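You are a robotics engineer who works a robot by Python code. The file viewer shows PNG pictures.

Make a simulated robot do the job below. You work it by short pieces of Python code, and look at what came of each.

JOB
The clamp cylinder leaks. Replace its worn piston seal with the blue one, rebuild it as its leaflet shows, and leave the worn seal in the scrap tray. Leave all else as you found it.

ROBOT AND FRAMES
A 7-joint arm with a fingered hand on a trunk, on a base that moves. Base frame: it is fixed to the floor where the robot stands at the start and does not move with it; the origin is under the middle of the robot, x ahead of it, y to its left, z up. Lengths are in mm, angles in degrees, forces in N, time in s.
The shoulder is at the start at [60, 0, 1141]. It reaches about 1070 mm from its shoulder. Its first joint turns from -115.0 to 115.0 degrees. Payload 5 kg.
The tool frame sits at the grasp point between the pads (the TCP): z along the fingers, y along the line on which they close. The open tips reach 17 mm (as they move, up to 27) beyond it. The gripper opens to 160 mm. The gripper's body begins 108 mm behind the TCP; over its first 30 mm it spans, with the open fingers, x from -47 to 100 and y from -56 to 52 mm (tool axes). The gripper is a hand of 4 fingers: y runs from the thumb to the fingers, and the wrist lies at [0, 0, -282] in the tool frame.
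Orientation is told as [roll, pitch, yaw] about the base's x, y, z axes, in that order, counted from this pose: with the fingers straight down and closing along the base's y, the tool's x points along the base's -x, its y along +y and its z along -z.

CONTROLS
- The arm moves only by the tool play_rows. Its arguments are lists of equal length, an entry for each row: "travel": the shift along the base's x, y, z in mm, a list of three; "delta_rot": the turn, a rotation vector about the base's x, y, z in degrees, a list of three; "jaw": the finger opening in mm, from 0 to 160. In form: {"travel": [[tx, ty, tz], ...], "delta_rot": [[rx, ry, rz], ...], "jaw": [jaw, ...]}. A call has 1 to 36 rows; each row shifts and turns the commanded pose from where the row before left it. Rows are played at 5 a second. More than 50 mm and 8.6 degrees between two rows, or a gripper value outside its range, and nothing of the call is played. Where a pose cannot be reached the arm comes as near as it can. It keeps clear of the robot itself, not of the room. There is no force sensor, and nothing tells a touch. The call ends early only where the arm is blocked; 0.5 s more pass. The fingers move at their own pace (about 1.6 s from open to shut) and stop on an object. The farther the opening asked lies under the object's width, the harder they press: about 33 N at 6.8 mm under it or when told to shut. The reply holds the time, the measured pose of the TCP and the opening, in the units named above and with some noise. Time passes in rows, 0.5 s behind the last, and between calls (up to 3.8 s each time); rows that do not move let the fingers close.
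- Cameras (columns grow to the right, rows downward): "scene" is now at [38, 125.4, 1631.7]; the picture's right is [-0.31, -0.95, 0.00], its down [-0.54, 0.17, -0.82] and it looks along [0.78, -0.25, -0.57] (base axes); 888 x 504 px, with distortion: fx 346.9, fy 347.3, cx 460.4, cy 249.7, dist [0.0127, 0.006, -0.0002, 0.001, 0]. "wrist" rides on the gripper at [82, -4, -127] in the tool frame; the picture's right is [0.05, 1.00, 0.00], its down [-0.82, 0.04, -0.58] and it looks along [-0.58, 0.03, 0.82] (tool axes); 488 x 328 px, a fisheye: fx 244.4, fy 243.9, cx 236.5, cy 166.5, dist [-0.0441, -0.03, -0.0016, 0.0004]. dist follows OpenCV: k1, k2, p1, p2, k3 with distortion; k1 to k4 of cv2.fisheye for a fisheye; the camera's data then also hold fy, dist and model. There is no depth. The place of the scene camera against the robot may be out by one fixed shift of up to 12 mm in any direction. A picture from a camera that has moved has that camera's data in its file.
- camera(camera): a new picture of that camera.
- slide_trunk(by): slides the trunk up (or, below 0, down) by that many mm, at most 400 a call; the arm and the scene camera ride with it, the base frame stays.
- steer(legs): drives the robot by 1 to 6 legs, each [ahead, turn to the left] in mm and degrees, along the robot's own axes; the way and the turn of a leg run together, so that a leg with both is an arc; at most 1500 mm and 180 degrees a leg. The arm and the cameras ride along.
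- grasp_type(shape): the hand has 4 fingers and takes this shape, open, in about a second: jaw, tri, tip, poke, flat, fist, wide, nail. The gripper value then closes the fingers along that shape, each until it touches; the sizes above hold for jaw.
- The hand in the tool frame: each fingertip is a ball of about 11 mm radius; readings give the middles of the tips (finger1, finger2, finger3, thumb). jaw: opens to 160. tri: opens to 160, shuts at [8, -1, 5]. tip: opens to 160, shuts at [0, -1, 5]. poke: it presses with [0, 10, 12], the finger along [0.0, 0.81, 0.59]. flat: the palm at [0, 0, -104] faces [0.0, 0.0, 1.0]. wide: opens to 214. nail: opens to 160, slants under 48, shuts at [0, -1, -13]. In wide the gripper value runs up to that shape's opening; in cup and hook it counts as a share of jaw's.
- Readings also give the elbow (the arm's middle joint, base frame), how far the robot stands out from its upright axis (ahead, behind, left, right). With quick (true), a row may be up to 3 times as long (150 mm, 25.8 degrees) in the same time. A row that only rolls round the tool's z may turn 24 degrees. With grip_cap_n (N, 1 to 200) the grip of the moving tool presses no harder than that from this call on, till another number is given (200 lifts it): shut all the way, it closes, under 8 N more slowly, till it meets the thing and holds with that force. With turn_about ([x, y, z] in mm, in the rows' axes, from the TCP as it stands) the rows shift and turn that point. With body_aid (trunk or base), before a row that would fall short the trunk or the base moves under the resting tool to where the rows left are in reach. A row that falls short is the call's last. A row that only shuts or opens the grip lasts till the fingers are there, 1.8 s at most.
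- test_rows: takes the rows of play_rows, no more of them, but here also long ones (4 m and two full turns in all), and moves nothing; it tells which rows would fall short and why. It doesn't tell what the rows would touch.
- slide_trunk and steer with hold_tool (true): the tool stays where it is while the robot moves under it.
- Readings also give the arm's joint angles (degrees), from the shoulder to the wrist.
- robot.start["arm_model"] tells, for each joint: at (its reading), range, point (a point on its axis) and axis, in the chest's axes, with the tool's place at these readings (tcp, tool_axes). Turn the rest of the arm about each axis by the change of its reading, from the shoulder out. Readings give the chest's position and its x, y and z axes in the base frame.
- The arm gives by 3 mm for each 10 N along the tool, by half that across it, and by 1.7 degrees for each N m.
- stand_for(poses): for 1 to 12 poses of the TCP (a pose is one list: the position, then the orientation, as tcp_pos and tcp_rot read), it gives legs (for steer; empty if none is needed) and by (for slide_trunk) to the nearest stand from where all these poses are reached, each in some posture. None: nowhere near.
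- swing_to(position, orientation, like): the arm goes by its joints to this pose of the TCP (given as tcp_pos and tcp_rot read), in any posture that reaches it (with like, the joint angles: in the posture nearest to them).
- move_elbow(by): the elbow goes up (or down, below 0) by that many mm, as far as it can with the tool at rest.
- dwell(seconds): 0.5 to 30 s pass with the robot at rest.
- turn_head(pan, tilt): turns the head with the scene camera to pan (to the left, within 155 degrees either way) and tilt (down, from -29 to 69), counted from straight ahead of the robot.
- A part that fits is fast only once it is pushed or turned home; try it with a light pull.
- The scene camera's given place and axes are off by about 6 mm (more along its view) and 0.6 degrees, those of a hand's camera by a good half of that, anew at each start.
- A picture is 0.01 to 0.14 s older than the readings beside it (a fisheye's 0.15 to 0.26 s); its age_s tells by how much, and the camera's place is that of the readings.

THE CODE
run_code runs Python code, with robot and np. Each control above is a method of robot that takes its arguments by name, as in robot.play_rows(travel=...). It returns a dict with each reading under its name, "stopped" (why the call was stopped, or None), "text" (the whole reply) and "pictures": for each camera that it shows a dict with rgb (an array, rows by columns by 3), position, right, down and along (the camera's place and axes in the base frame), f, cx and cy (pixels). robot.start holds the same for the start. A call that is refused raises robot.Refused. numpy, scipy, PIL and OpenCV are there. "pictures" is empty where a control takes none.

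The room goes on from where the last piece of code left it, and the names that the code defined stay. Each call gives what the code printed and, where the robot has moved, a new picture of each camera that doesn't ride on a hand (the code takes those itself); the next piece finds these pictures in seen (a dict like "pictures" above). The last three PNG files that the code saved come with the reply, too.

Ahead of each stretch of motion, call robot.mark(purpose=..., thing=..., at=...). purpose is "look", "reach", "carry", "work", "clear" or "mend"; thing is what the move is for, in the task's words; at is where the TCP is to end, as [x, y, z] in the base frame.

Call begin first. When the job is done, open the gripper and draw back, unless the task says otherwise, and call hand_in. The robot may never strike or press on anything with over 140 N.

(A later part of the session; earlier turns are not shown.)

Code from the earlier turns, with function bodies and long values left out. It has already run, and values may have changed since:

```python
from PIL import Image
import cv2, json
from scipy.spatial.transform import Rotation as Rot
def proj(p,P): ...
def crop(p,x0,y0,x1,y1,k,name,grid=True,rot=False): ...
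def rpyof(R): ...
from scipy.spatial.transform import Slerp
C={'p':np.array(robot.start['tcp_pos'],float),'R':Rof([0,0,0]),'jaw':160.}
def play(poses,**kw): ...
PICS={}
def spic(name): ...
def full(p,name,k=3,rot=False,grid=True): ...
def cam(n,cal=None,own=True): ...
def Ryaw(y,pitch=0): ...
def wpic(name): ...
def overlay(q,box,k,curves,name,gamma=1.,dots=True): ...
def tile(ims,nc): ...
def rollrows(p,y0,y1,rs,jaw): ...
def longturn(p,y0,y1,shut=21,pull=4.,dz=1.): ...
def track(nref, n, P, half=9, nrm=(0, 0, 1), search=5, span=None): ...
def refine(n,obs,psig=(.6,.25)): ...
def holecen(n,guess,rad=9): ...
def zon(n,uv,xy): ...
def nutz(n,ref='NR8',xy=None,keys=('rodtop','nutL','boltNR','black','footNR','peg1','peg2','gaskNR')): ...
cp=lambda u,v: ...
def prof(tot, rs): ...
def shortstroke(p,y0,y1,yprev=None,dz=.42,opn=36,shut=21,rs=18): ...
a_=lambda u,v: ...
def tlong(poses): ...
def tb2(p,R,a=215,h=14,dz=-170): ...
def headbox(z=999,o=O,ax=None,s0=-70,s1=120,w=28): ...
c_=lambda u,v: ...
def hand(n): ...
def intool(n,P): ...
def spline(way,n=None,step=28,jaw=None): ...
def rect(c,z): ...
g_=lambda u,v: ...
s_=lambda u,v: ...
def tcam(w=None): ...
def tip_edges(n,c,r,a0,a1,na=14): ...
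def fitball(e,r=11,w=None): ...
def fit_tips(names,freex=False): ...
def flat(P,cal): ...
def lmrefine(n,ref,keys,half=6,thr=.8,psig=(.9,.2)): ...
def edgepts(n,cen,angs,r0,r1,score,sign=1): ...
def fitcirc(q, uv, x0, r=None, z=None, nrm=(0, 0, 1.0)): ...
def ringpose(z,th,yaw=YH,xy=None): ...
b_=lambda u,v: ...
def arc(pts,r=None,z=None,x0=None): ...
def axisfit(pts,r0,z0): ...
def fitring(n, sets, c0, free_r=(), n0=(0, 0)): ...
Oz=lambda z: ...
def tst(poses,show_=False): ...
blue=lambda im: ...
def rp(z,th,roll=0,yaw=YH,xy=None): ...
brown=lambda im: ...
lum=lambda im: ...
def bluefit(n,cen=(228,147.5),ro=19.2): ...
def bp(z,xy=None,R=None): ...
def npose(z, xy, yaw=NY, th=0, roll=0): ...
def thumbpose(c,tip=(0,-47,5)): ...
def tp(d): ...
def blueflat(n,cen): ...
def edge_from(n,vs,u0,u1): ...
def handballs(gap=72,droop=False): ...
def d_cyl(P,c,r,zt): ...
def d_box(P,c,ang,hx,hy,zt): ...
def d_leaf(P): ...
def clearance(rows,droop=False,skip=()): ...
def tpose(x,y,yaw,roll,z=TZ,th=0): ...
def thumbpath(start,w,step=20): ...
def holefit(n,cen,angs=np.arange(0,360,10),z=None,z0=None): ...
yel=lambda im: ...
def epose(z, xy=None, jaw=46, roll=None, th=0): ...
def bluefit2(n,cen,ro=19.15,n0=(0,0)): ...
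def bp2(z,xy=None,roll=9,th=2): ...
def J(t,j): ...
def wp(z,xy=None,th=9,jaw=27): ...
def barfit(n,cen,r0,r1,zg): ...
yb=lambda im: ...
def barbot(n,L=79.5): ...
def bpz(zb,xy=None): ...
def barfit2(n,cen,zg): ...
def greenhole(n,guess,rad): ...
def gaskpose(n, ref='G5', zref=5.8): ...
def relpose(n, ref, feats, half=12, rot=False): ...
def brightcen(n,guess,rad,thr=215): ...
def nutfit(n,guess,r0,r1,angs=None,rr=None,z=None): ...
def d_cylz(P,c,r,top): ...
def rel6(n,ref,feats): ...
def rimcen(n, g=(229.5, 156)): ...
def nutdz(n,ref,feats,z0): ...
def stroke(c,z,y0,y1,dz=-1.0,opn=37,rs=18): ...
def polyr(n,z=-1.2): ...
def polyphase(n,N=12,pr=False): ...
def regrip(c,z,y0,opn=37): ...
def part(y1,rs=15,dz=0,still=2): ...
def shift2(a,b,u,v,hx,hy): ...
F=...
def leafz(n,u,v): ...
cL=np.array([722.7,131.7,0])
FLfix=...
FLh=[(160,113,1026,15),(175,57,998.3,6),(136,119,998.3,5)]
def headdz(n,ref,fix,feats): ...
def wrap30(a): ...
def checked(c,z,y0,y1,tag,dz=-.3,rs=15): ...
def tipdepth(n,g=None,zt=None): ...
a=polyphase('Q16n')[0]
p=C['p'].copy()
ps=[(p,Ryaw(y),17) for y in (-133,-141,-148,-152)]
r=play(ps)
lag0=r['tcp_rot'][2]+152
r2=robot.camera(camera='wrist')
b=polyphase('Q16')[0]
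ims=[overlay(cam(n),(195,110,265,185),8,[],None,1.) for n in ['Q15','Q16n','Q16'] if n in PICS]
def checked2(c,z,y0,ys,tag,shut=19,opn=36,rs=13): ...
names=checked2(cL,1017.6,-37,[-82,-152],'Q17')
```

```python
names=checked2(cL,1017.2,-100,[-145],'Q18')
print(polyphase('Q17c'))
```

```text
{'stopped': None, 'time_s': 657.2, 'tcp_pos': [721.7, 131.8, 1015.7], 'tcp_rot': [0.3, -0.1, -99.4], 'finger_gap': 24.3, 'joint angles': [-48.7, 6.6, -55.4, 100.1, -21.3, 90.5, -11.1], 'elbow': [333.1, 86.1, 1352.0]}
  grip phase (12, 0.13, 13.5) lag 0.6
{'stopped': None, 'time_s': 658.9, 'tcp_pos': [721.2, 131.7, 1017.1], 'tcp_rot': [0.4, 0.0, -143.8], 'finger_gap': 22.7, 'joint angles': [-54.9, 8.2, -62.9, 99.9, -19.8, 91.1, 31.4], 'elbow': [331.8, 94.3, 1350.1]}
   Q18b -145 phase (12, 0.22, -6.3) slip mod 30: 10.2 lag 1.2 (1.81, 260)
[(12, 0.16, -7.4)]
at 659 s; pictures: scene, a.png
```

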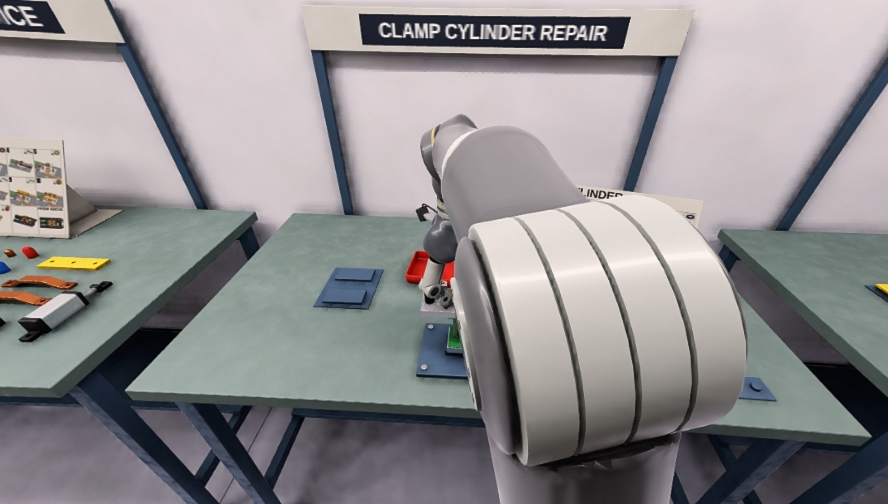

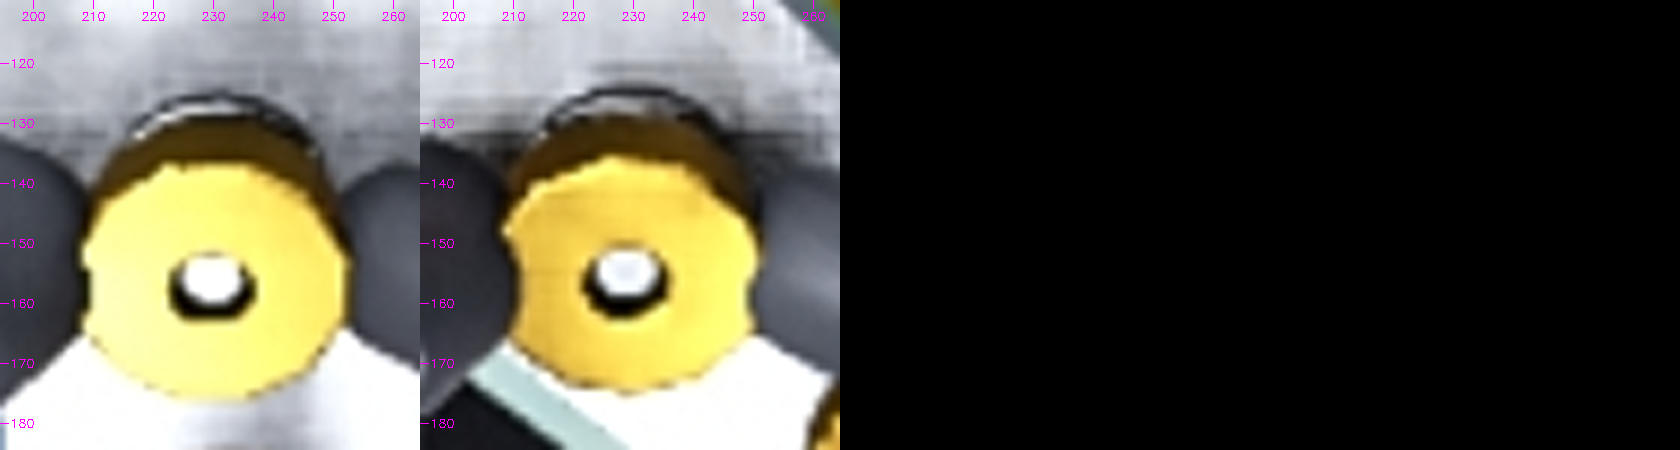

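```python
for i in range(3):
    wpic('Q19'); print(polyphase('Q19'),tipdepth('Q19'),rimcen('Q19').round(2))
ims=[overlay(cam(n),(200,120,260,182),12,[],None,1.6) for n in ['Q17c','Q19']]
Image.fromarray(tile(ims,2)).save('a.png')
for n in ['Q15','Q16m','Q16n','Q16','Q17a','Q17b','Q17c','Q18a','Q18b']:
    print(n,round((polyphase(n)[0][2]-rpyof(hand(n)[1])[2])%30,1),end='; ')
```

```text
[(12, 0.2, -6.4)] (1.9, 239) [228.94 156.27]
[(12, 0.2, -6.3)] (1.84, 249) [228.88 156.27]
[(12, 0.21, -6.4)] (1.81, 250) [228.87 156.22]
Q15 13.0; Q16m 17.6; Q16n 27.9; Q16 22.1; Q17a 22.9; Q17b 7.2; Q17c 23.4; Q18a 22.9; Q18b 17.5;
at 659 s; pictures: a.png
```

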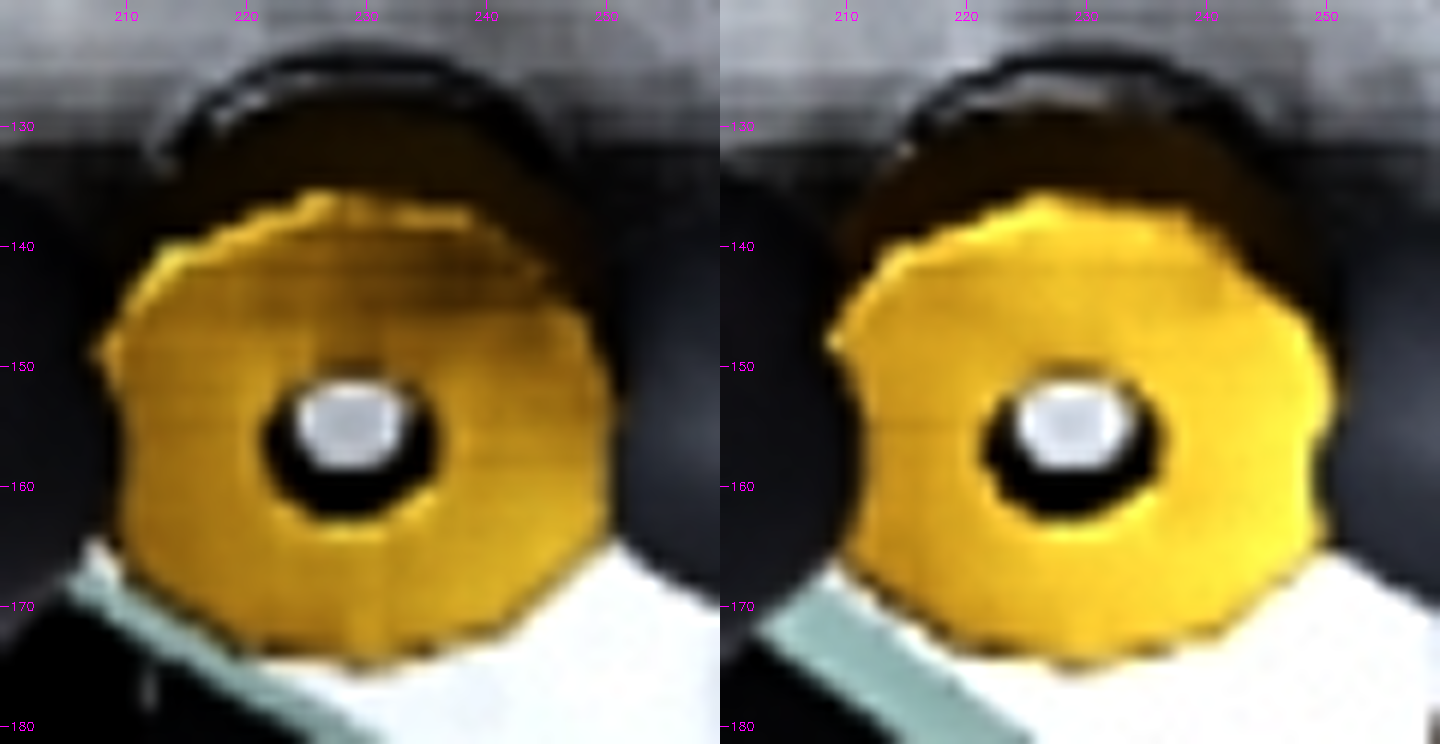

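```python
robot.mark(purpose='reach',thing='right brass nut',at=[711.0,22.3,1017.4])
p0=C['p'].copy(); R_=C['R']; YC=-45.5
ps=[(p0,R_,37),(p0,R_,37)]
Cs=dict(C); C['jaw']=37
way=[((722.6,131,1042),Ryaw(-138),37),((720,112,1066),Ryaw(-118),37),((713.5,45,1066),Ryaw(-66),37),((711.1,23,1044),Ryaw(-49),37),((711.0,22.3,1026),Ryaw(YC),37)]
a=spline(way,step=26); C.update(Cs)
pr=np.array([711.0,22.3,1017.4])
ps+=a[:-1]+[(pr+[0,0,dz],Ryaw(YC),37) for dz in (6,2,0,0)]
print(len(ps),[q[0].round(0).tolist() for q in ps]); print(tst(ps))
ex=[]
for (p1,R1,j1),(p2,R2,j2) in zip(ps[:-1],ps[1:]):
    sl=Slerp([0,1],Rot.from_matrix(np.array([R1,R2])))
    for t in (0,.5): ex.append((p1+(p2-p1)*t-[.9,0,0],sl(t).as_matrix(),37))
print(clearance(ex,True)); print(clearance(ex,False))
```

```text
23 [[723.0, 132.0, 1017.0], [723.0, 132.0, 1017.0], [723.0, 132.0, 1024.0], [723.0, 131.0, 1038.0], [722.0, 129.0, 1049.0], [721.0, 123.0, 1060.0], [720.0, 115.0, 1065.0], [719.0, 108.0, 1066.0], [719.0, 100.0, 1066.0], [718.0, 91.0, 1066.0], [717.0, 83.0, 1066.0], [716.0, 74.0, 1066.0], [715.0, 64.0, 1066.0], [715.0, 55.0, 1066.0], [714.0, 47.0, 1066.0], [713.0, 37.0, 1063.0], [712.0, 27.0, 1054.0], [711.0, 23.0, 1044.0], [711.0, 22.0, 1032.0], [711.0, 22.0, 1023.0], [711.0, 22.0, 1019.0], [711.0, 22.0, 1017.0], [711.0, 22.0, 1017.0]]
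every row is in reach
{'rod': (12.7, 38, 5), 'bush': (9.6, 43, 4), 'cap': (8.9, 2, 1), 'head': (1.2, 0, 4), 'nutL': (4.0, 3, 0), 'nutR': (4.2, 43, 0), 'tieL': (14.0, 3, 0), 'tieR': (14.2, 43, 0), 'leaf': (176.1, 0, 10)}
{'rod': (12.7, 38, 5), 'bush': (9.6, 43, 4), 'cap': (8.9, 2, 1), 'head': (1.2, 0, 4), 'nutL': (4.0, 3, 0), 'nutR': (4.2, 43, 0), 'tieL': (14.0, 3, 0), 'tieR': (14.2, 43, 0), 'leaf': (163.4, 0, 10)}
at 659 s; pictures: scene
```

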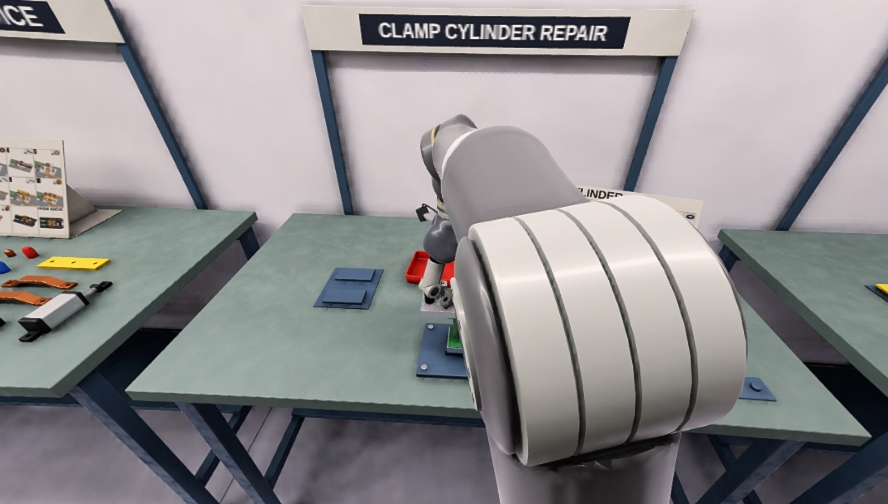

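```python
r=play(ps); wpic('T0'); spic('ST0')
c=rimcen('T0'); print(c.round(2),polyphase('T0'),tipdepth('T0'))
print({k:shift2('SP2','ST0',*f).tolist() for k,f in F.items()})
assert abs(c[0]-229.3)<3 and abs(c[1]-157)<3
robot.mark(purpose='work',thing='right brass nut',at=[711.0,22.3,1017.2])
r=play([(pr,Ryaw(YC),19)]*3); wpic('T1a'); a=polyphase('T1a')[0]; names=['T0','T1a']; print(a,r['tcp_rot'][2]-YC)
for n,y in [('T1b',-90.5),('T1c',-155)]:
    r=play([(p,R,19) for p,R,j in part(y,13,-.1,1)]); wpic(n); b=polyphase(n)[0]; names.append(n)
    s=wrap30(b[2]-a[2]); lag=r['tcp_rot'][2]-y
    print('  ',n,y,'phase',b,'slip mod 30:',round(s,1),'lag',round(lag,2),tipdepth(n)); a=b
    if lag>1.6 or r['stopped']: break
spic('ST1'); print({k:shift2('SP2','ST1',*f).tolist() for k,f in F.items()})
ims=[overlay(cam(n),(195,110,265,185),6,[],None,1.) for n in names]
Image.fromarray(tile(ims,4)).save('a.png')
ims=[overlay(PICS[n],(410,275,530,330),8,[],None,1.) for n in ['SP2','ST0','ST1']]
Image.fromarray(np.vstack(ims)).save('b.png')
```

```text
{'stopped': None, 'time_s': 664.4, 'tcp_pos': [710.1, 20.2, 1017.7], 'tcp_rot': [0.3, -0.1, -44.9], 'finger_gap': 38.0, 'joint angles': [-39.8, 2.2, -58.0, 103.1, -24.5, 90.0, -76.2], 'elbow': [319.5, 51.4, 1359.4]}
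[228.47 154.12] [(12, 0.11, -13.0)] (2.23, 111)
{'cap': [0.06, 0.19], 'washL': [-0.25, -0.56], 'bushLow': [-0.31, 0.19], 'headL': [0.0, 0.06], 'headMid': [-0.81, 0.38], 'headR': [-0.75, 0.81], 'bolt': [0.06, 0.19], 'tray': [-0.06, 0.25], 'blue': [-0.12, 0.31], 'foot': [0.0, 0.25], 'barrel': [-0.31, 0.56]}
{'stopped': None, 'time_s': 666.3, 'tcp_pos': [711.5, 20.9, 1018.5], 'tcp_rot': [0.4, 0.0, -45.2], 'finger_gap': 26.3, 'joint angles': [-39.8, 2.1, -58.0, 103.2, -24.4, 89.8, -75.8], 'elbow': [318.9, 50.0, 1356.0]}
(12, 0.15, -13.1) 0.29999999999999716
{'stopped': None, 'time_s': 667.7, 'tcp_pos': [709.8, 21.1, 1016.5], 'tcp_rot': [0.3, -0.2, -89.0], 'finger_gap': 25.9, 'joint angles': [-39.9, 1.9, -57.7, 103.4, -25.0, 89.7, -31.3], 'elbow': [318.3, 50.1, 1359.6]}
   T1b -90.5 phase (12, 0.1, 1.5) slip mod 30: 14.6 lag 1.5 (1.15, 231)
{'stopped': None, 'time_s': 669.6, 'tcp_pos': [704.5, 19.1, 1016.9], 'tcp_rot': [0.1, -0.4, -154.1], 'finger_gap': 24.9, 'joint angles': [-49.8, 2.7, -68.3, 103.5, -24.5, 90.5, 32.4], 'elbow': [320.7, 53.1, 1357.8]}
   T1c -155 phase (12, 0.1, 6.0) slip mod 30: 4.5 lag 0.9 (1.34, 203)
{'cap': [-0.06, 0.06], 'washL': [-0.62, -0.38], 'bushLow': [-0.5, 0.06], 'headL': [-0.12, 0.0], 'headMid': [-1.38, 0.12], 'headR': [-0.31, 0.25], 'bolt': [-0.06, 0.06], 'tray': [-0.12, 0.31], 'blue': [-0.44, 0.12], 'foot': [-0.19, 0.06], 'barrel': [-0.69, 0.31]}
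at 670 s; pictures: scene, a.png, b.png
```

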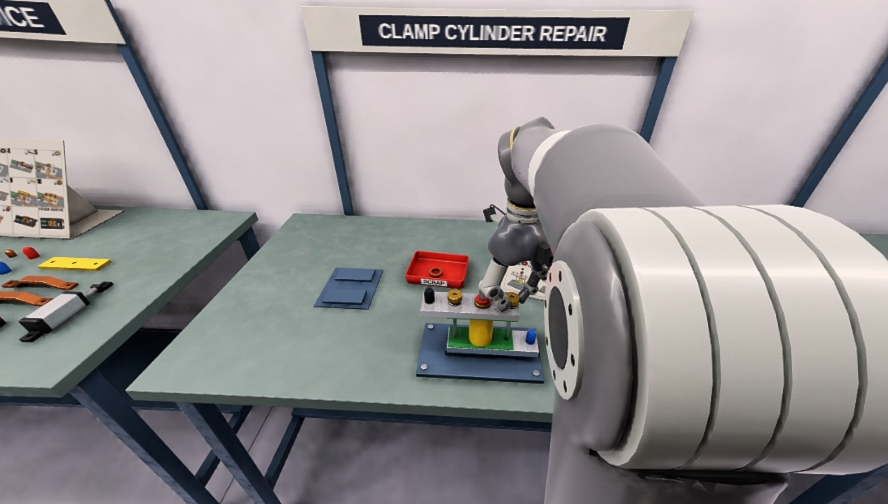

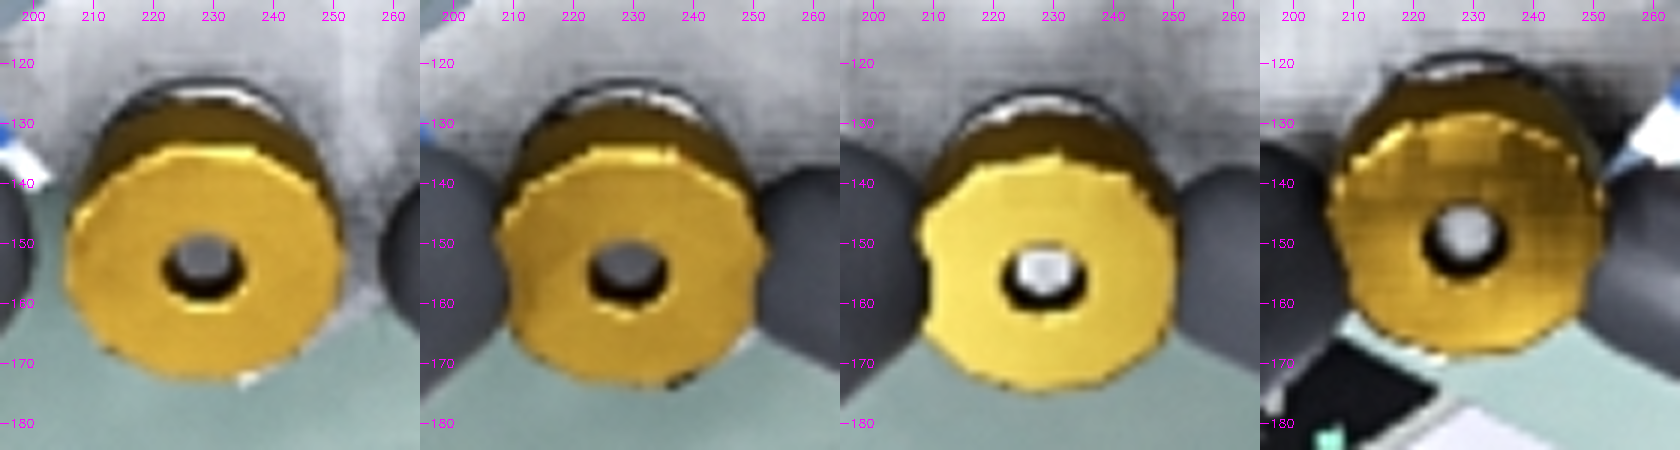

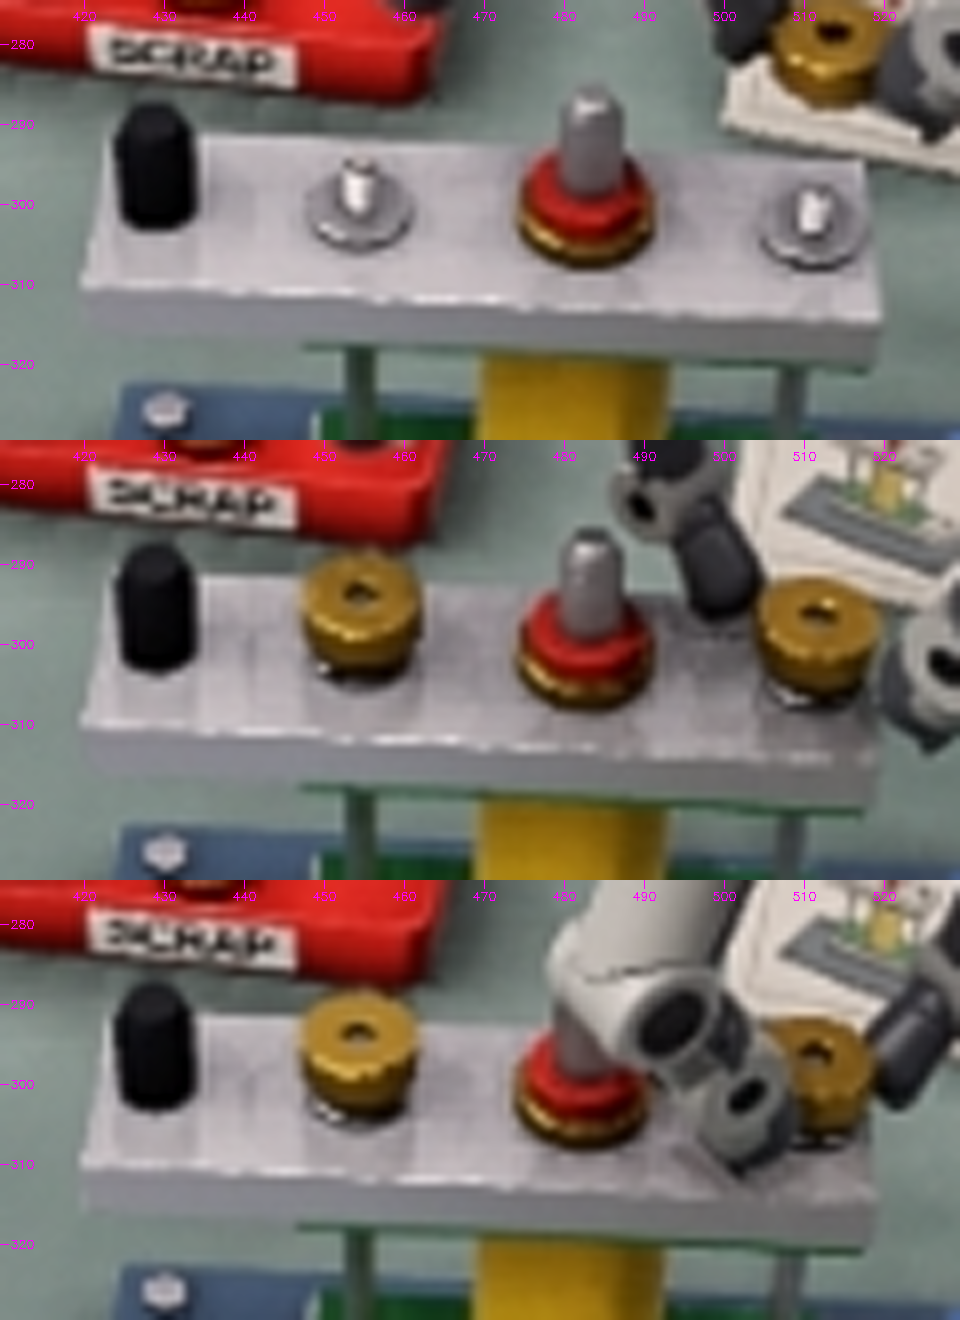

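```python
pe=np.array([670,5,1150.])
robot.mark(purpose='clear',thing='right brass nut',at=[float(v) for v in pe])
p0=C['p'].copy(); R_=C['R']
ps=[(p0,R_,37),(p0,R_,37)]
Cs=dict(C); C['jaw']=37
a=spline([((711,22.3,1048),R_,37),((705,19,1085),Ryaw(-153),60),(pe,Ryaw(-150),110)],step=24); C.update(Cs)
ps+=a+[a[-1]]*3
print([(q[0].round(0).tolist(),round(q[2])) for q in ps]); print(tst(ps))
r=play(ps); wpic('Z0'); spic('SZ0')
full(PICS['Z0'],'a.png',3)
crop(PICS['SZ0'],395,240,565,395,9,'b.png')
```

```text
[([711.0, 22.0, 1017.0], 37), ([711.0, 22.0, 1017.0], 37), ([711.0, 22.0, 1023.0], 37), ([711.0, 22.0, 1036.0], 37), ([711.0, 22.0, 1056.0], 42), ([706.0, 20.0, 1079.0], 56), ([700.0, 17.0, 1101.0], 71), ([690.0, 13.0, 1121.0], 87), ([681.0, 9.0, 1136.0], 99), ([673.0, 6.0, 1146.0], 106), ([670.0, 5.0, 1150.0], 110), ([670.0, 5.0, 1150.0], 110), ([670.0, 5.0, 1150.0], 110), ([670.0, 5.0, 1150.0], 110)]
every row is in reach
{'stopped': None, 'time_s': 673.3, 'tcp_pos': [670.4, 4.9, 1150.2], 'tcp_rot': [0.3, 0.1, -149.2], 'finger_gap': 106.1, 'joint angles': [-49.5, -9.8, -59.3, 89.6, -47.7, 117.0, 24.0], 'elbow': [281.3, -15.3, 1357.8]}
at 673 s; pictures: scene, a.png, b.png
```

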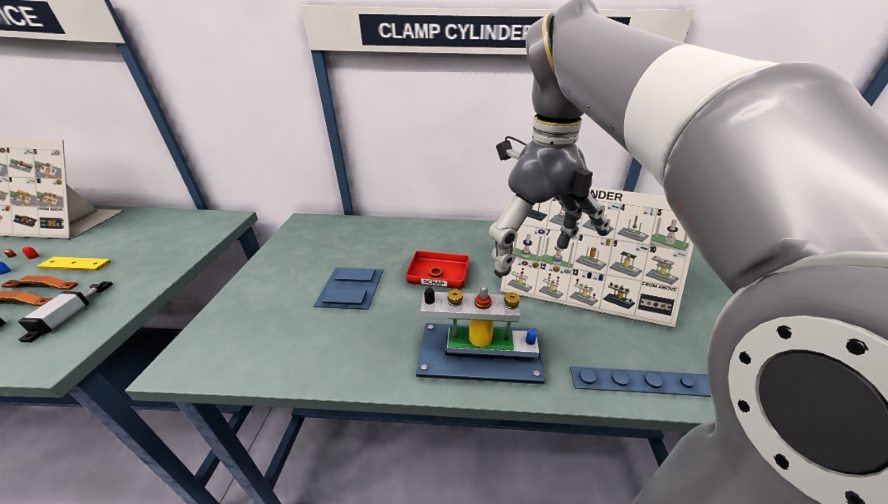

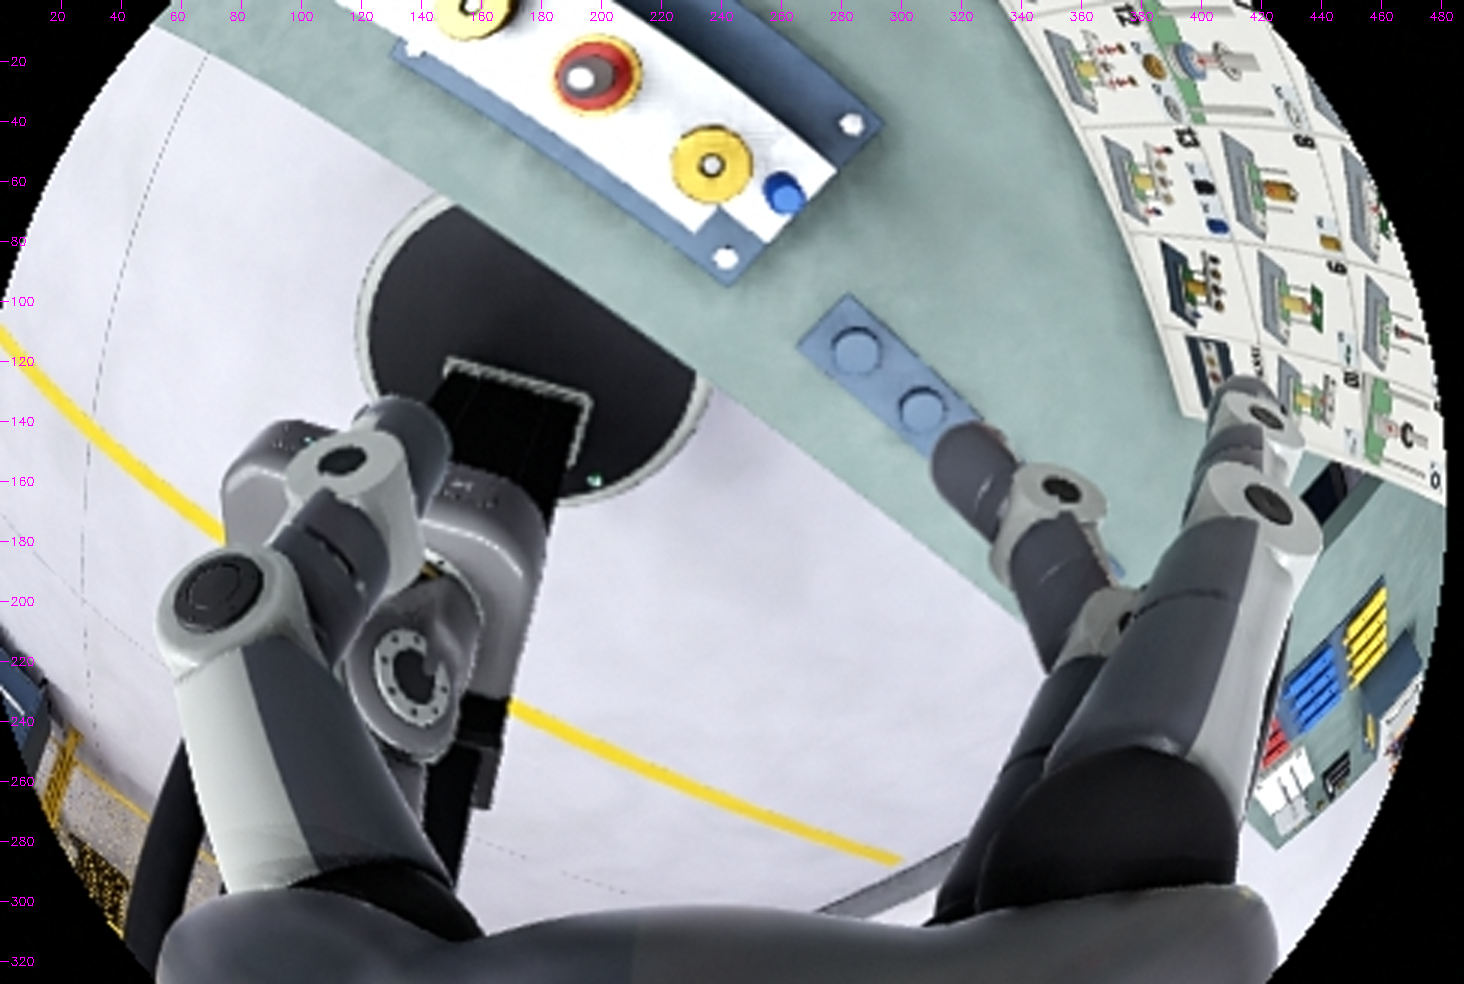

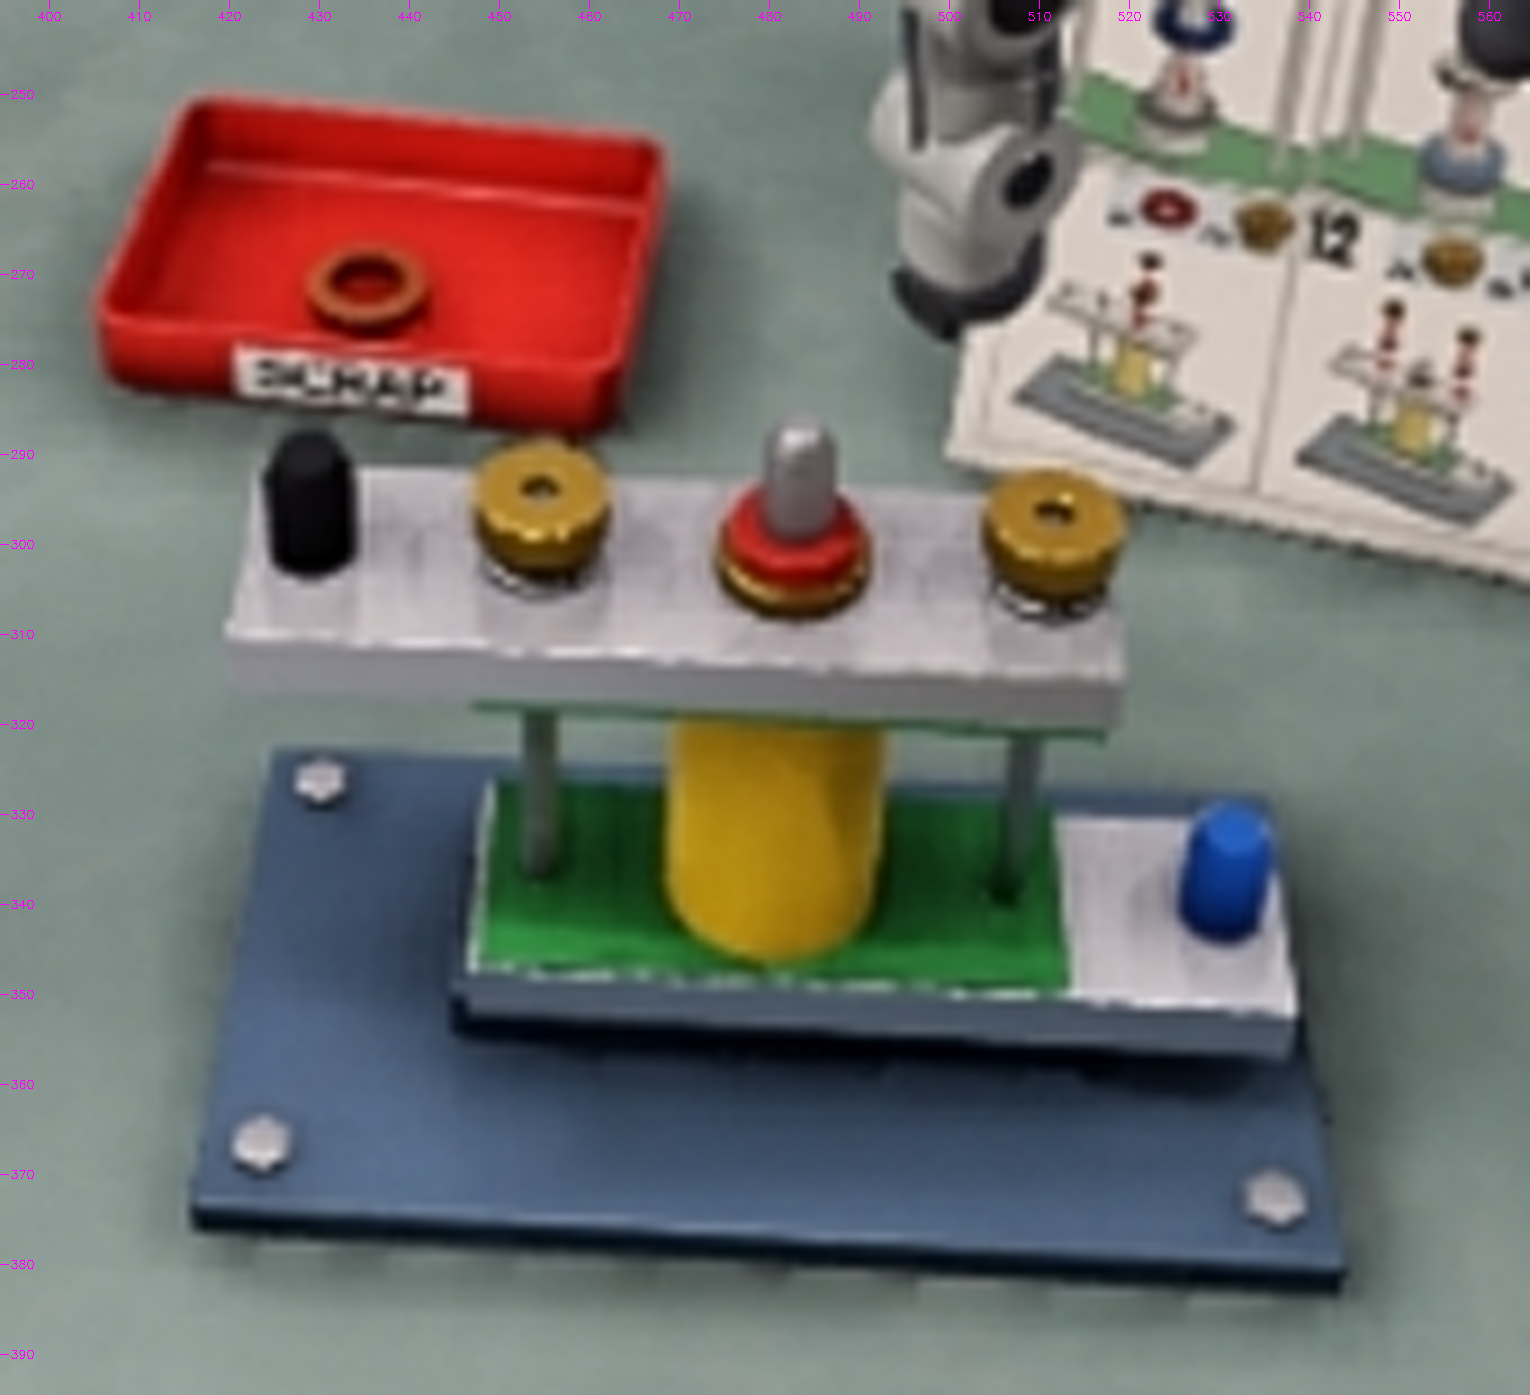

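```python
for n in ['S0','S1','S2','S3','S4','SH1','SG1','SA7','SM0','SP2','SZ0']: print(n,PICS[n]['position'].round(1),np.round(PICS[n]['along'],3))
def view(n,k=7):
    u=proj(cam(n),np.array([[716,77,940.]]))[0]; x0=int(u[0])-70; y0=int(u[1])-52
    im=overlay(PICS[n],(x0,y0,x0+140,y0+105),k,[],None,1.); cv2.putText(im,n,(60,60),0,1.2,(255,0,0),2); return im
Image.fromarray(tile([view(n) for n in ['S3','S4','SM0','SZ0']],2)).save('a.png')
for a in ['SG1','SM0','SP2']:
    print(a,{k:shift2(a,'SZ0',*f).tolist() for k,f in F.items() if k in ('bolt','tray','foot','barrel','blue')})
full(PICS['SZ0'],'b.png',2)
```

```text
S0 [  38.   125.4 1631.7] [ 0.782 -0.251 -0.571]
S1 [  38.2  125.1 1631.7] [ 0.782 -0.251 -0.571]
S2 [  37.7  125.4 1631.7] [ 0.782 -0.251 -0.571]
S3 [  38.   125.3 1631.7] [ 0.782 -0.251 -0.571]
S4 [  38.1  125.3 1631.6] [ 0.782 -0.251 -0.571]
SH1 [ 219.7  157.  1462.2] [ 0.819 -0.053 -0.571]
SG1 [ 219.7  157.  1462.3] [ 0.819 -0.053 -0.571]
SA7 [ 219.7  157.  1462.4] [ 0.819 -0.053 -0.571]
SM0 [ 219.7  157.  1462.6] [ 0.819 -0.053 -0.571]
SP2 [ 219.8  157.  1461.7] [ 0.819 -0.053 -0.571]
SZ0 [ 219.7  156.8 1462.9] [ 0.819 -0.053 -0.571]
SG1 {'bolt': [-0.12, 0.31], 'tray': [-0.06, 0.19], 'blue': [-0.38, -2.0], 'foot': [-0.06, 0.12], 'barrel': [-0.12, -0.06]}
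SM0 {'bolt': [-0.19, 0.12], 'tray': [-0.06, 0.06], 'blue': [-0.12, 0.12], 'foot': [-0.19, 0.06], 'barrel': [-0.31, 0.44]}
SP2 {'bolt': [-0.06, 0.31], 'tray': [-0.06, 0.31], 'blue': [-0.19, 0.38], 'foot': [-0.06, 0.38], 'barrel': [-0.38, 0.56]}
at 673 s; pictures: a.png, b.png
```

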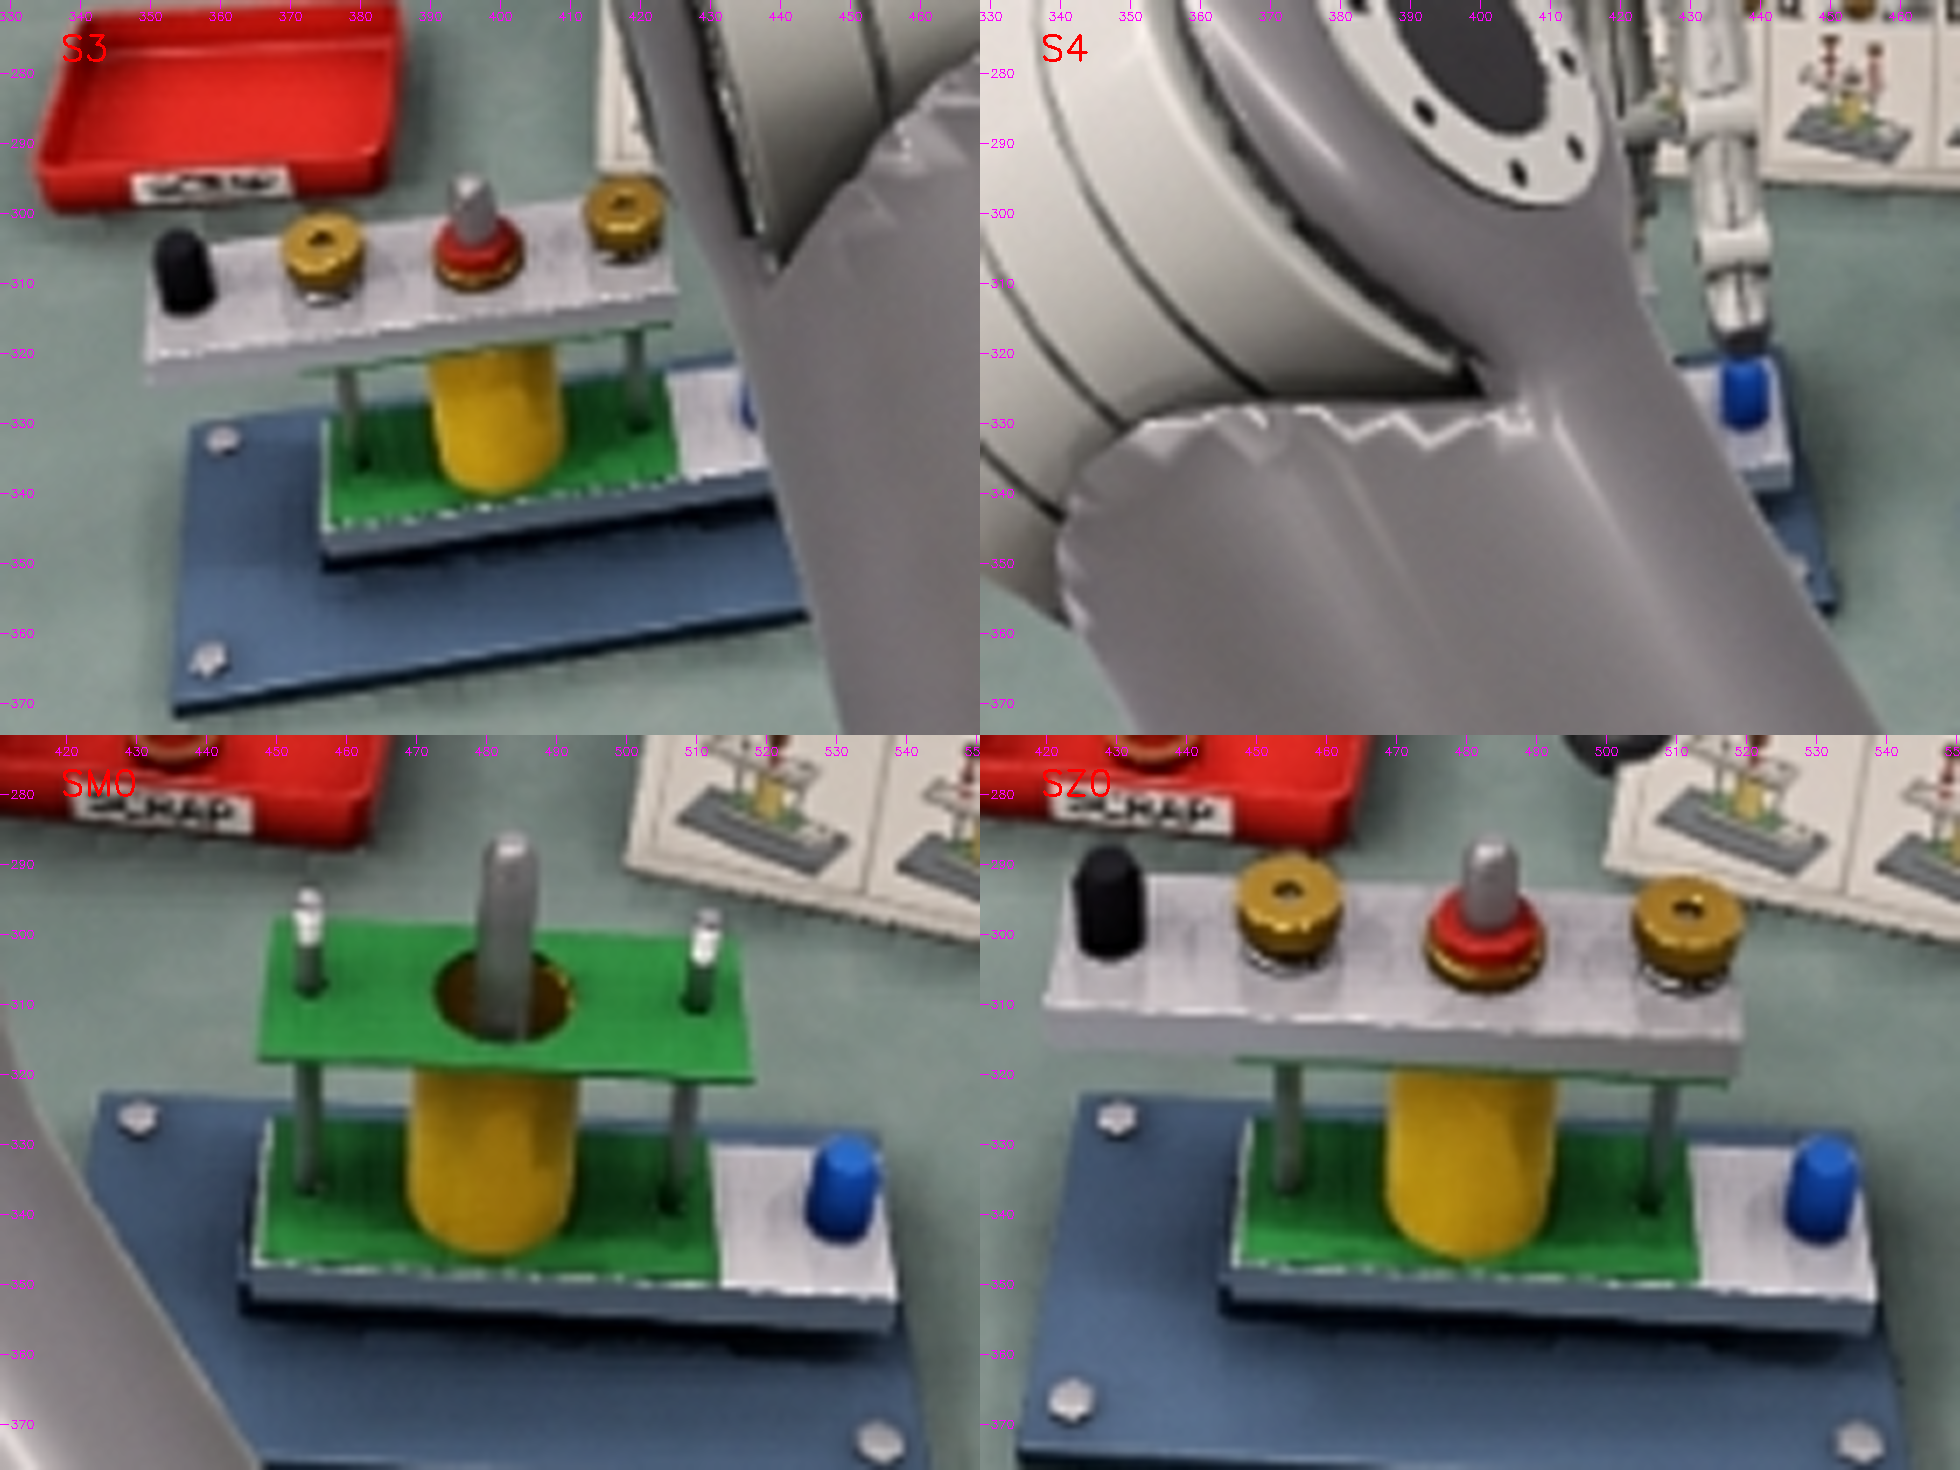

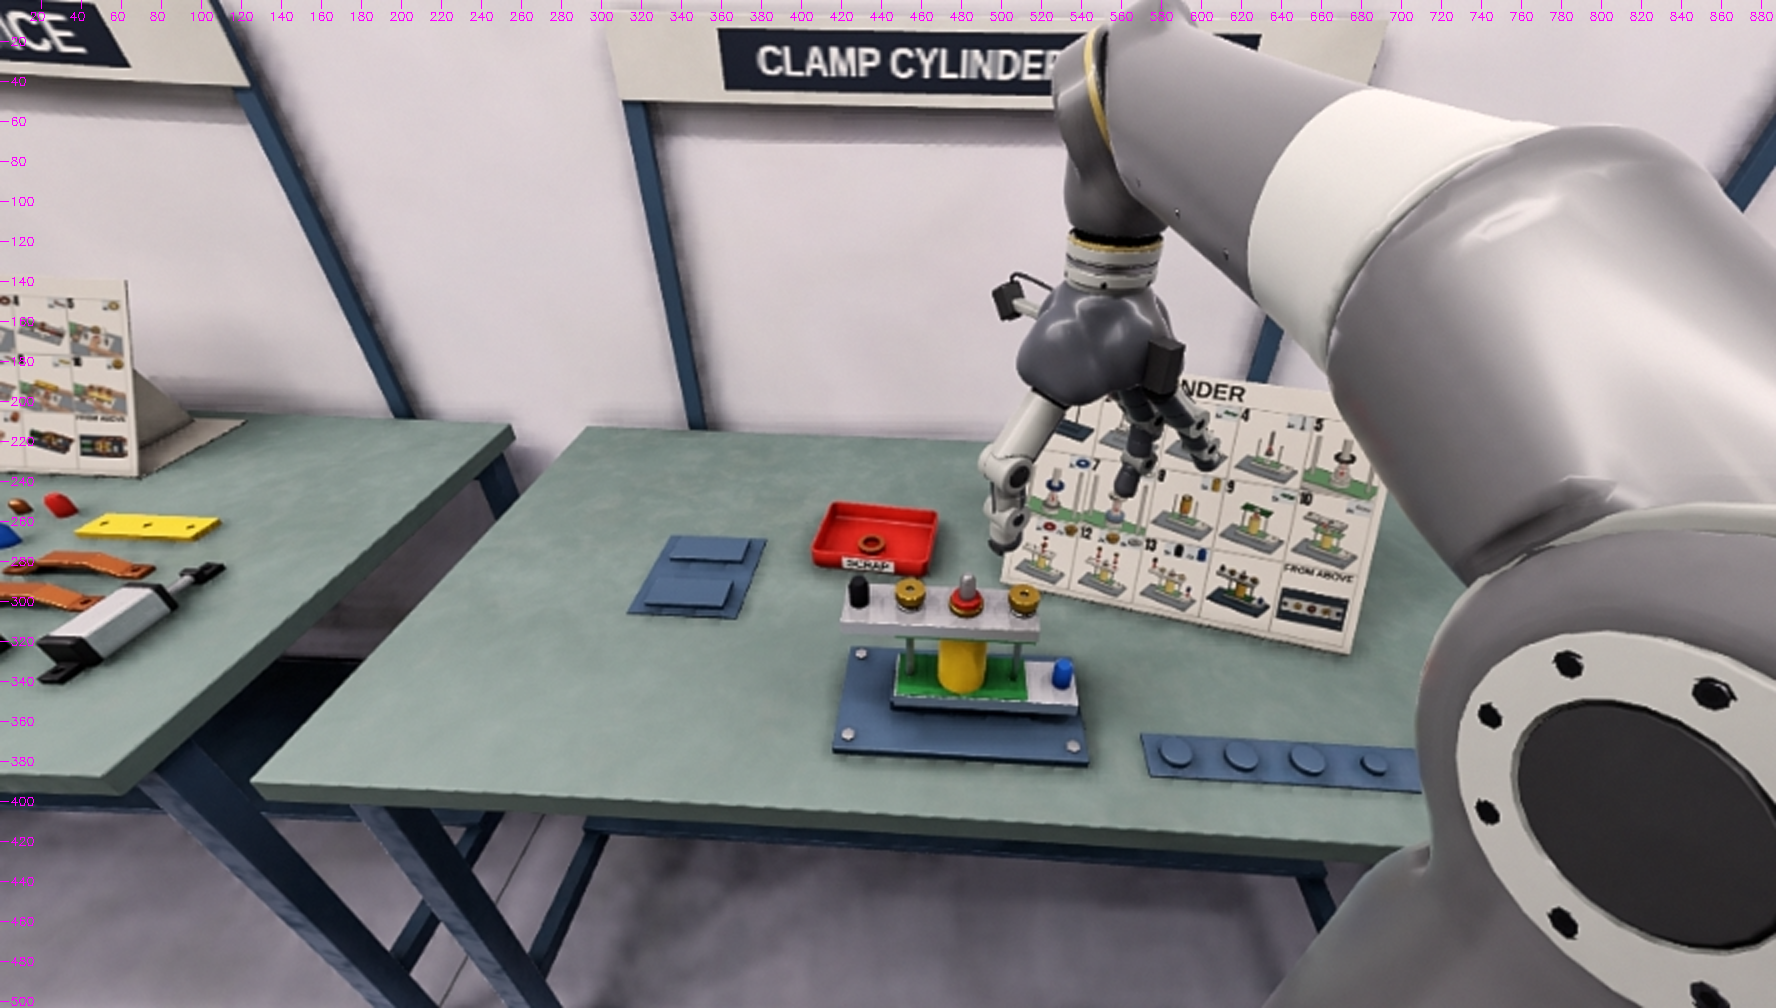

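Request:
hand_in()

```text
Handed in.
```

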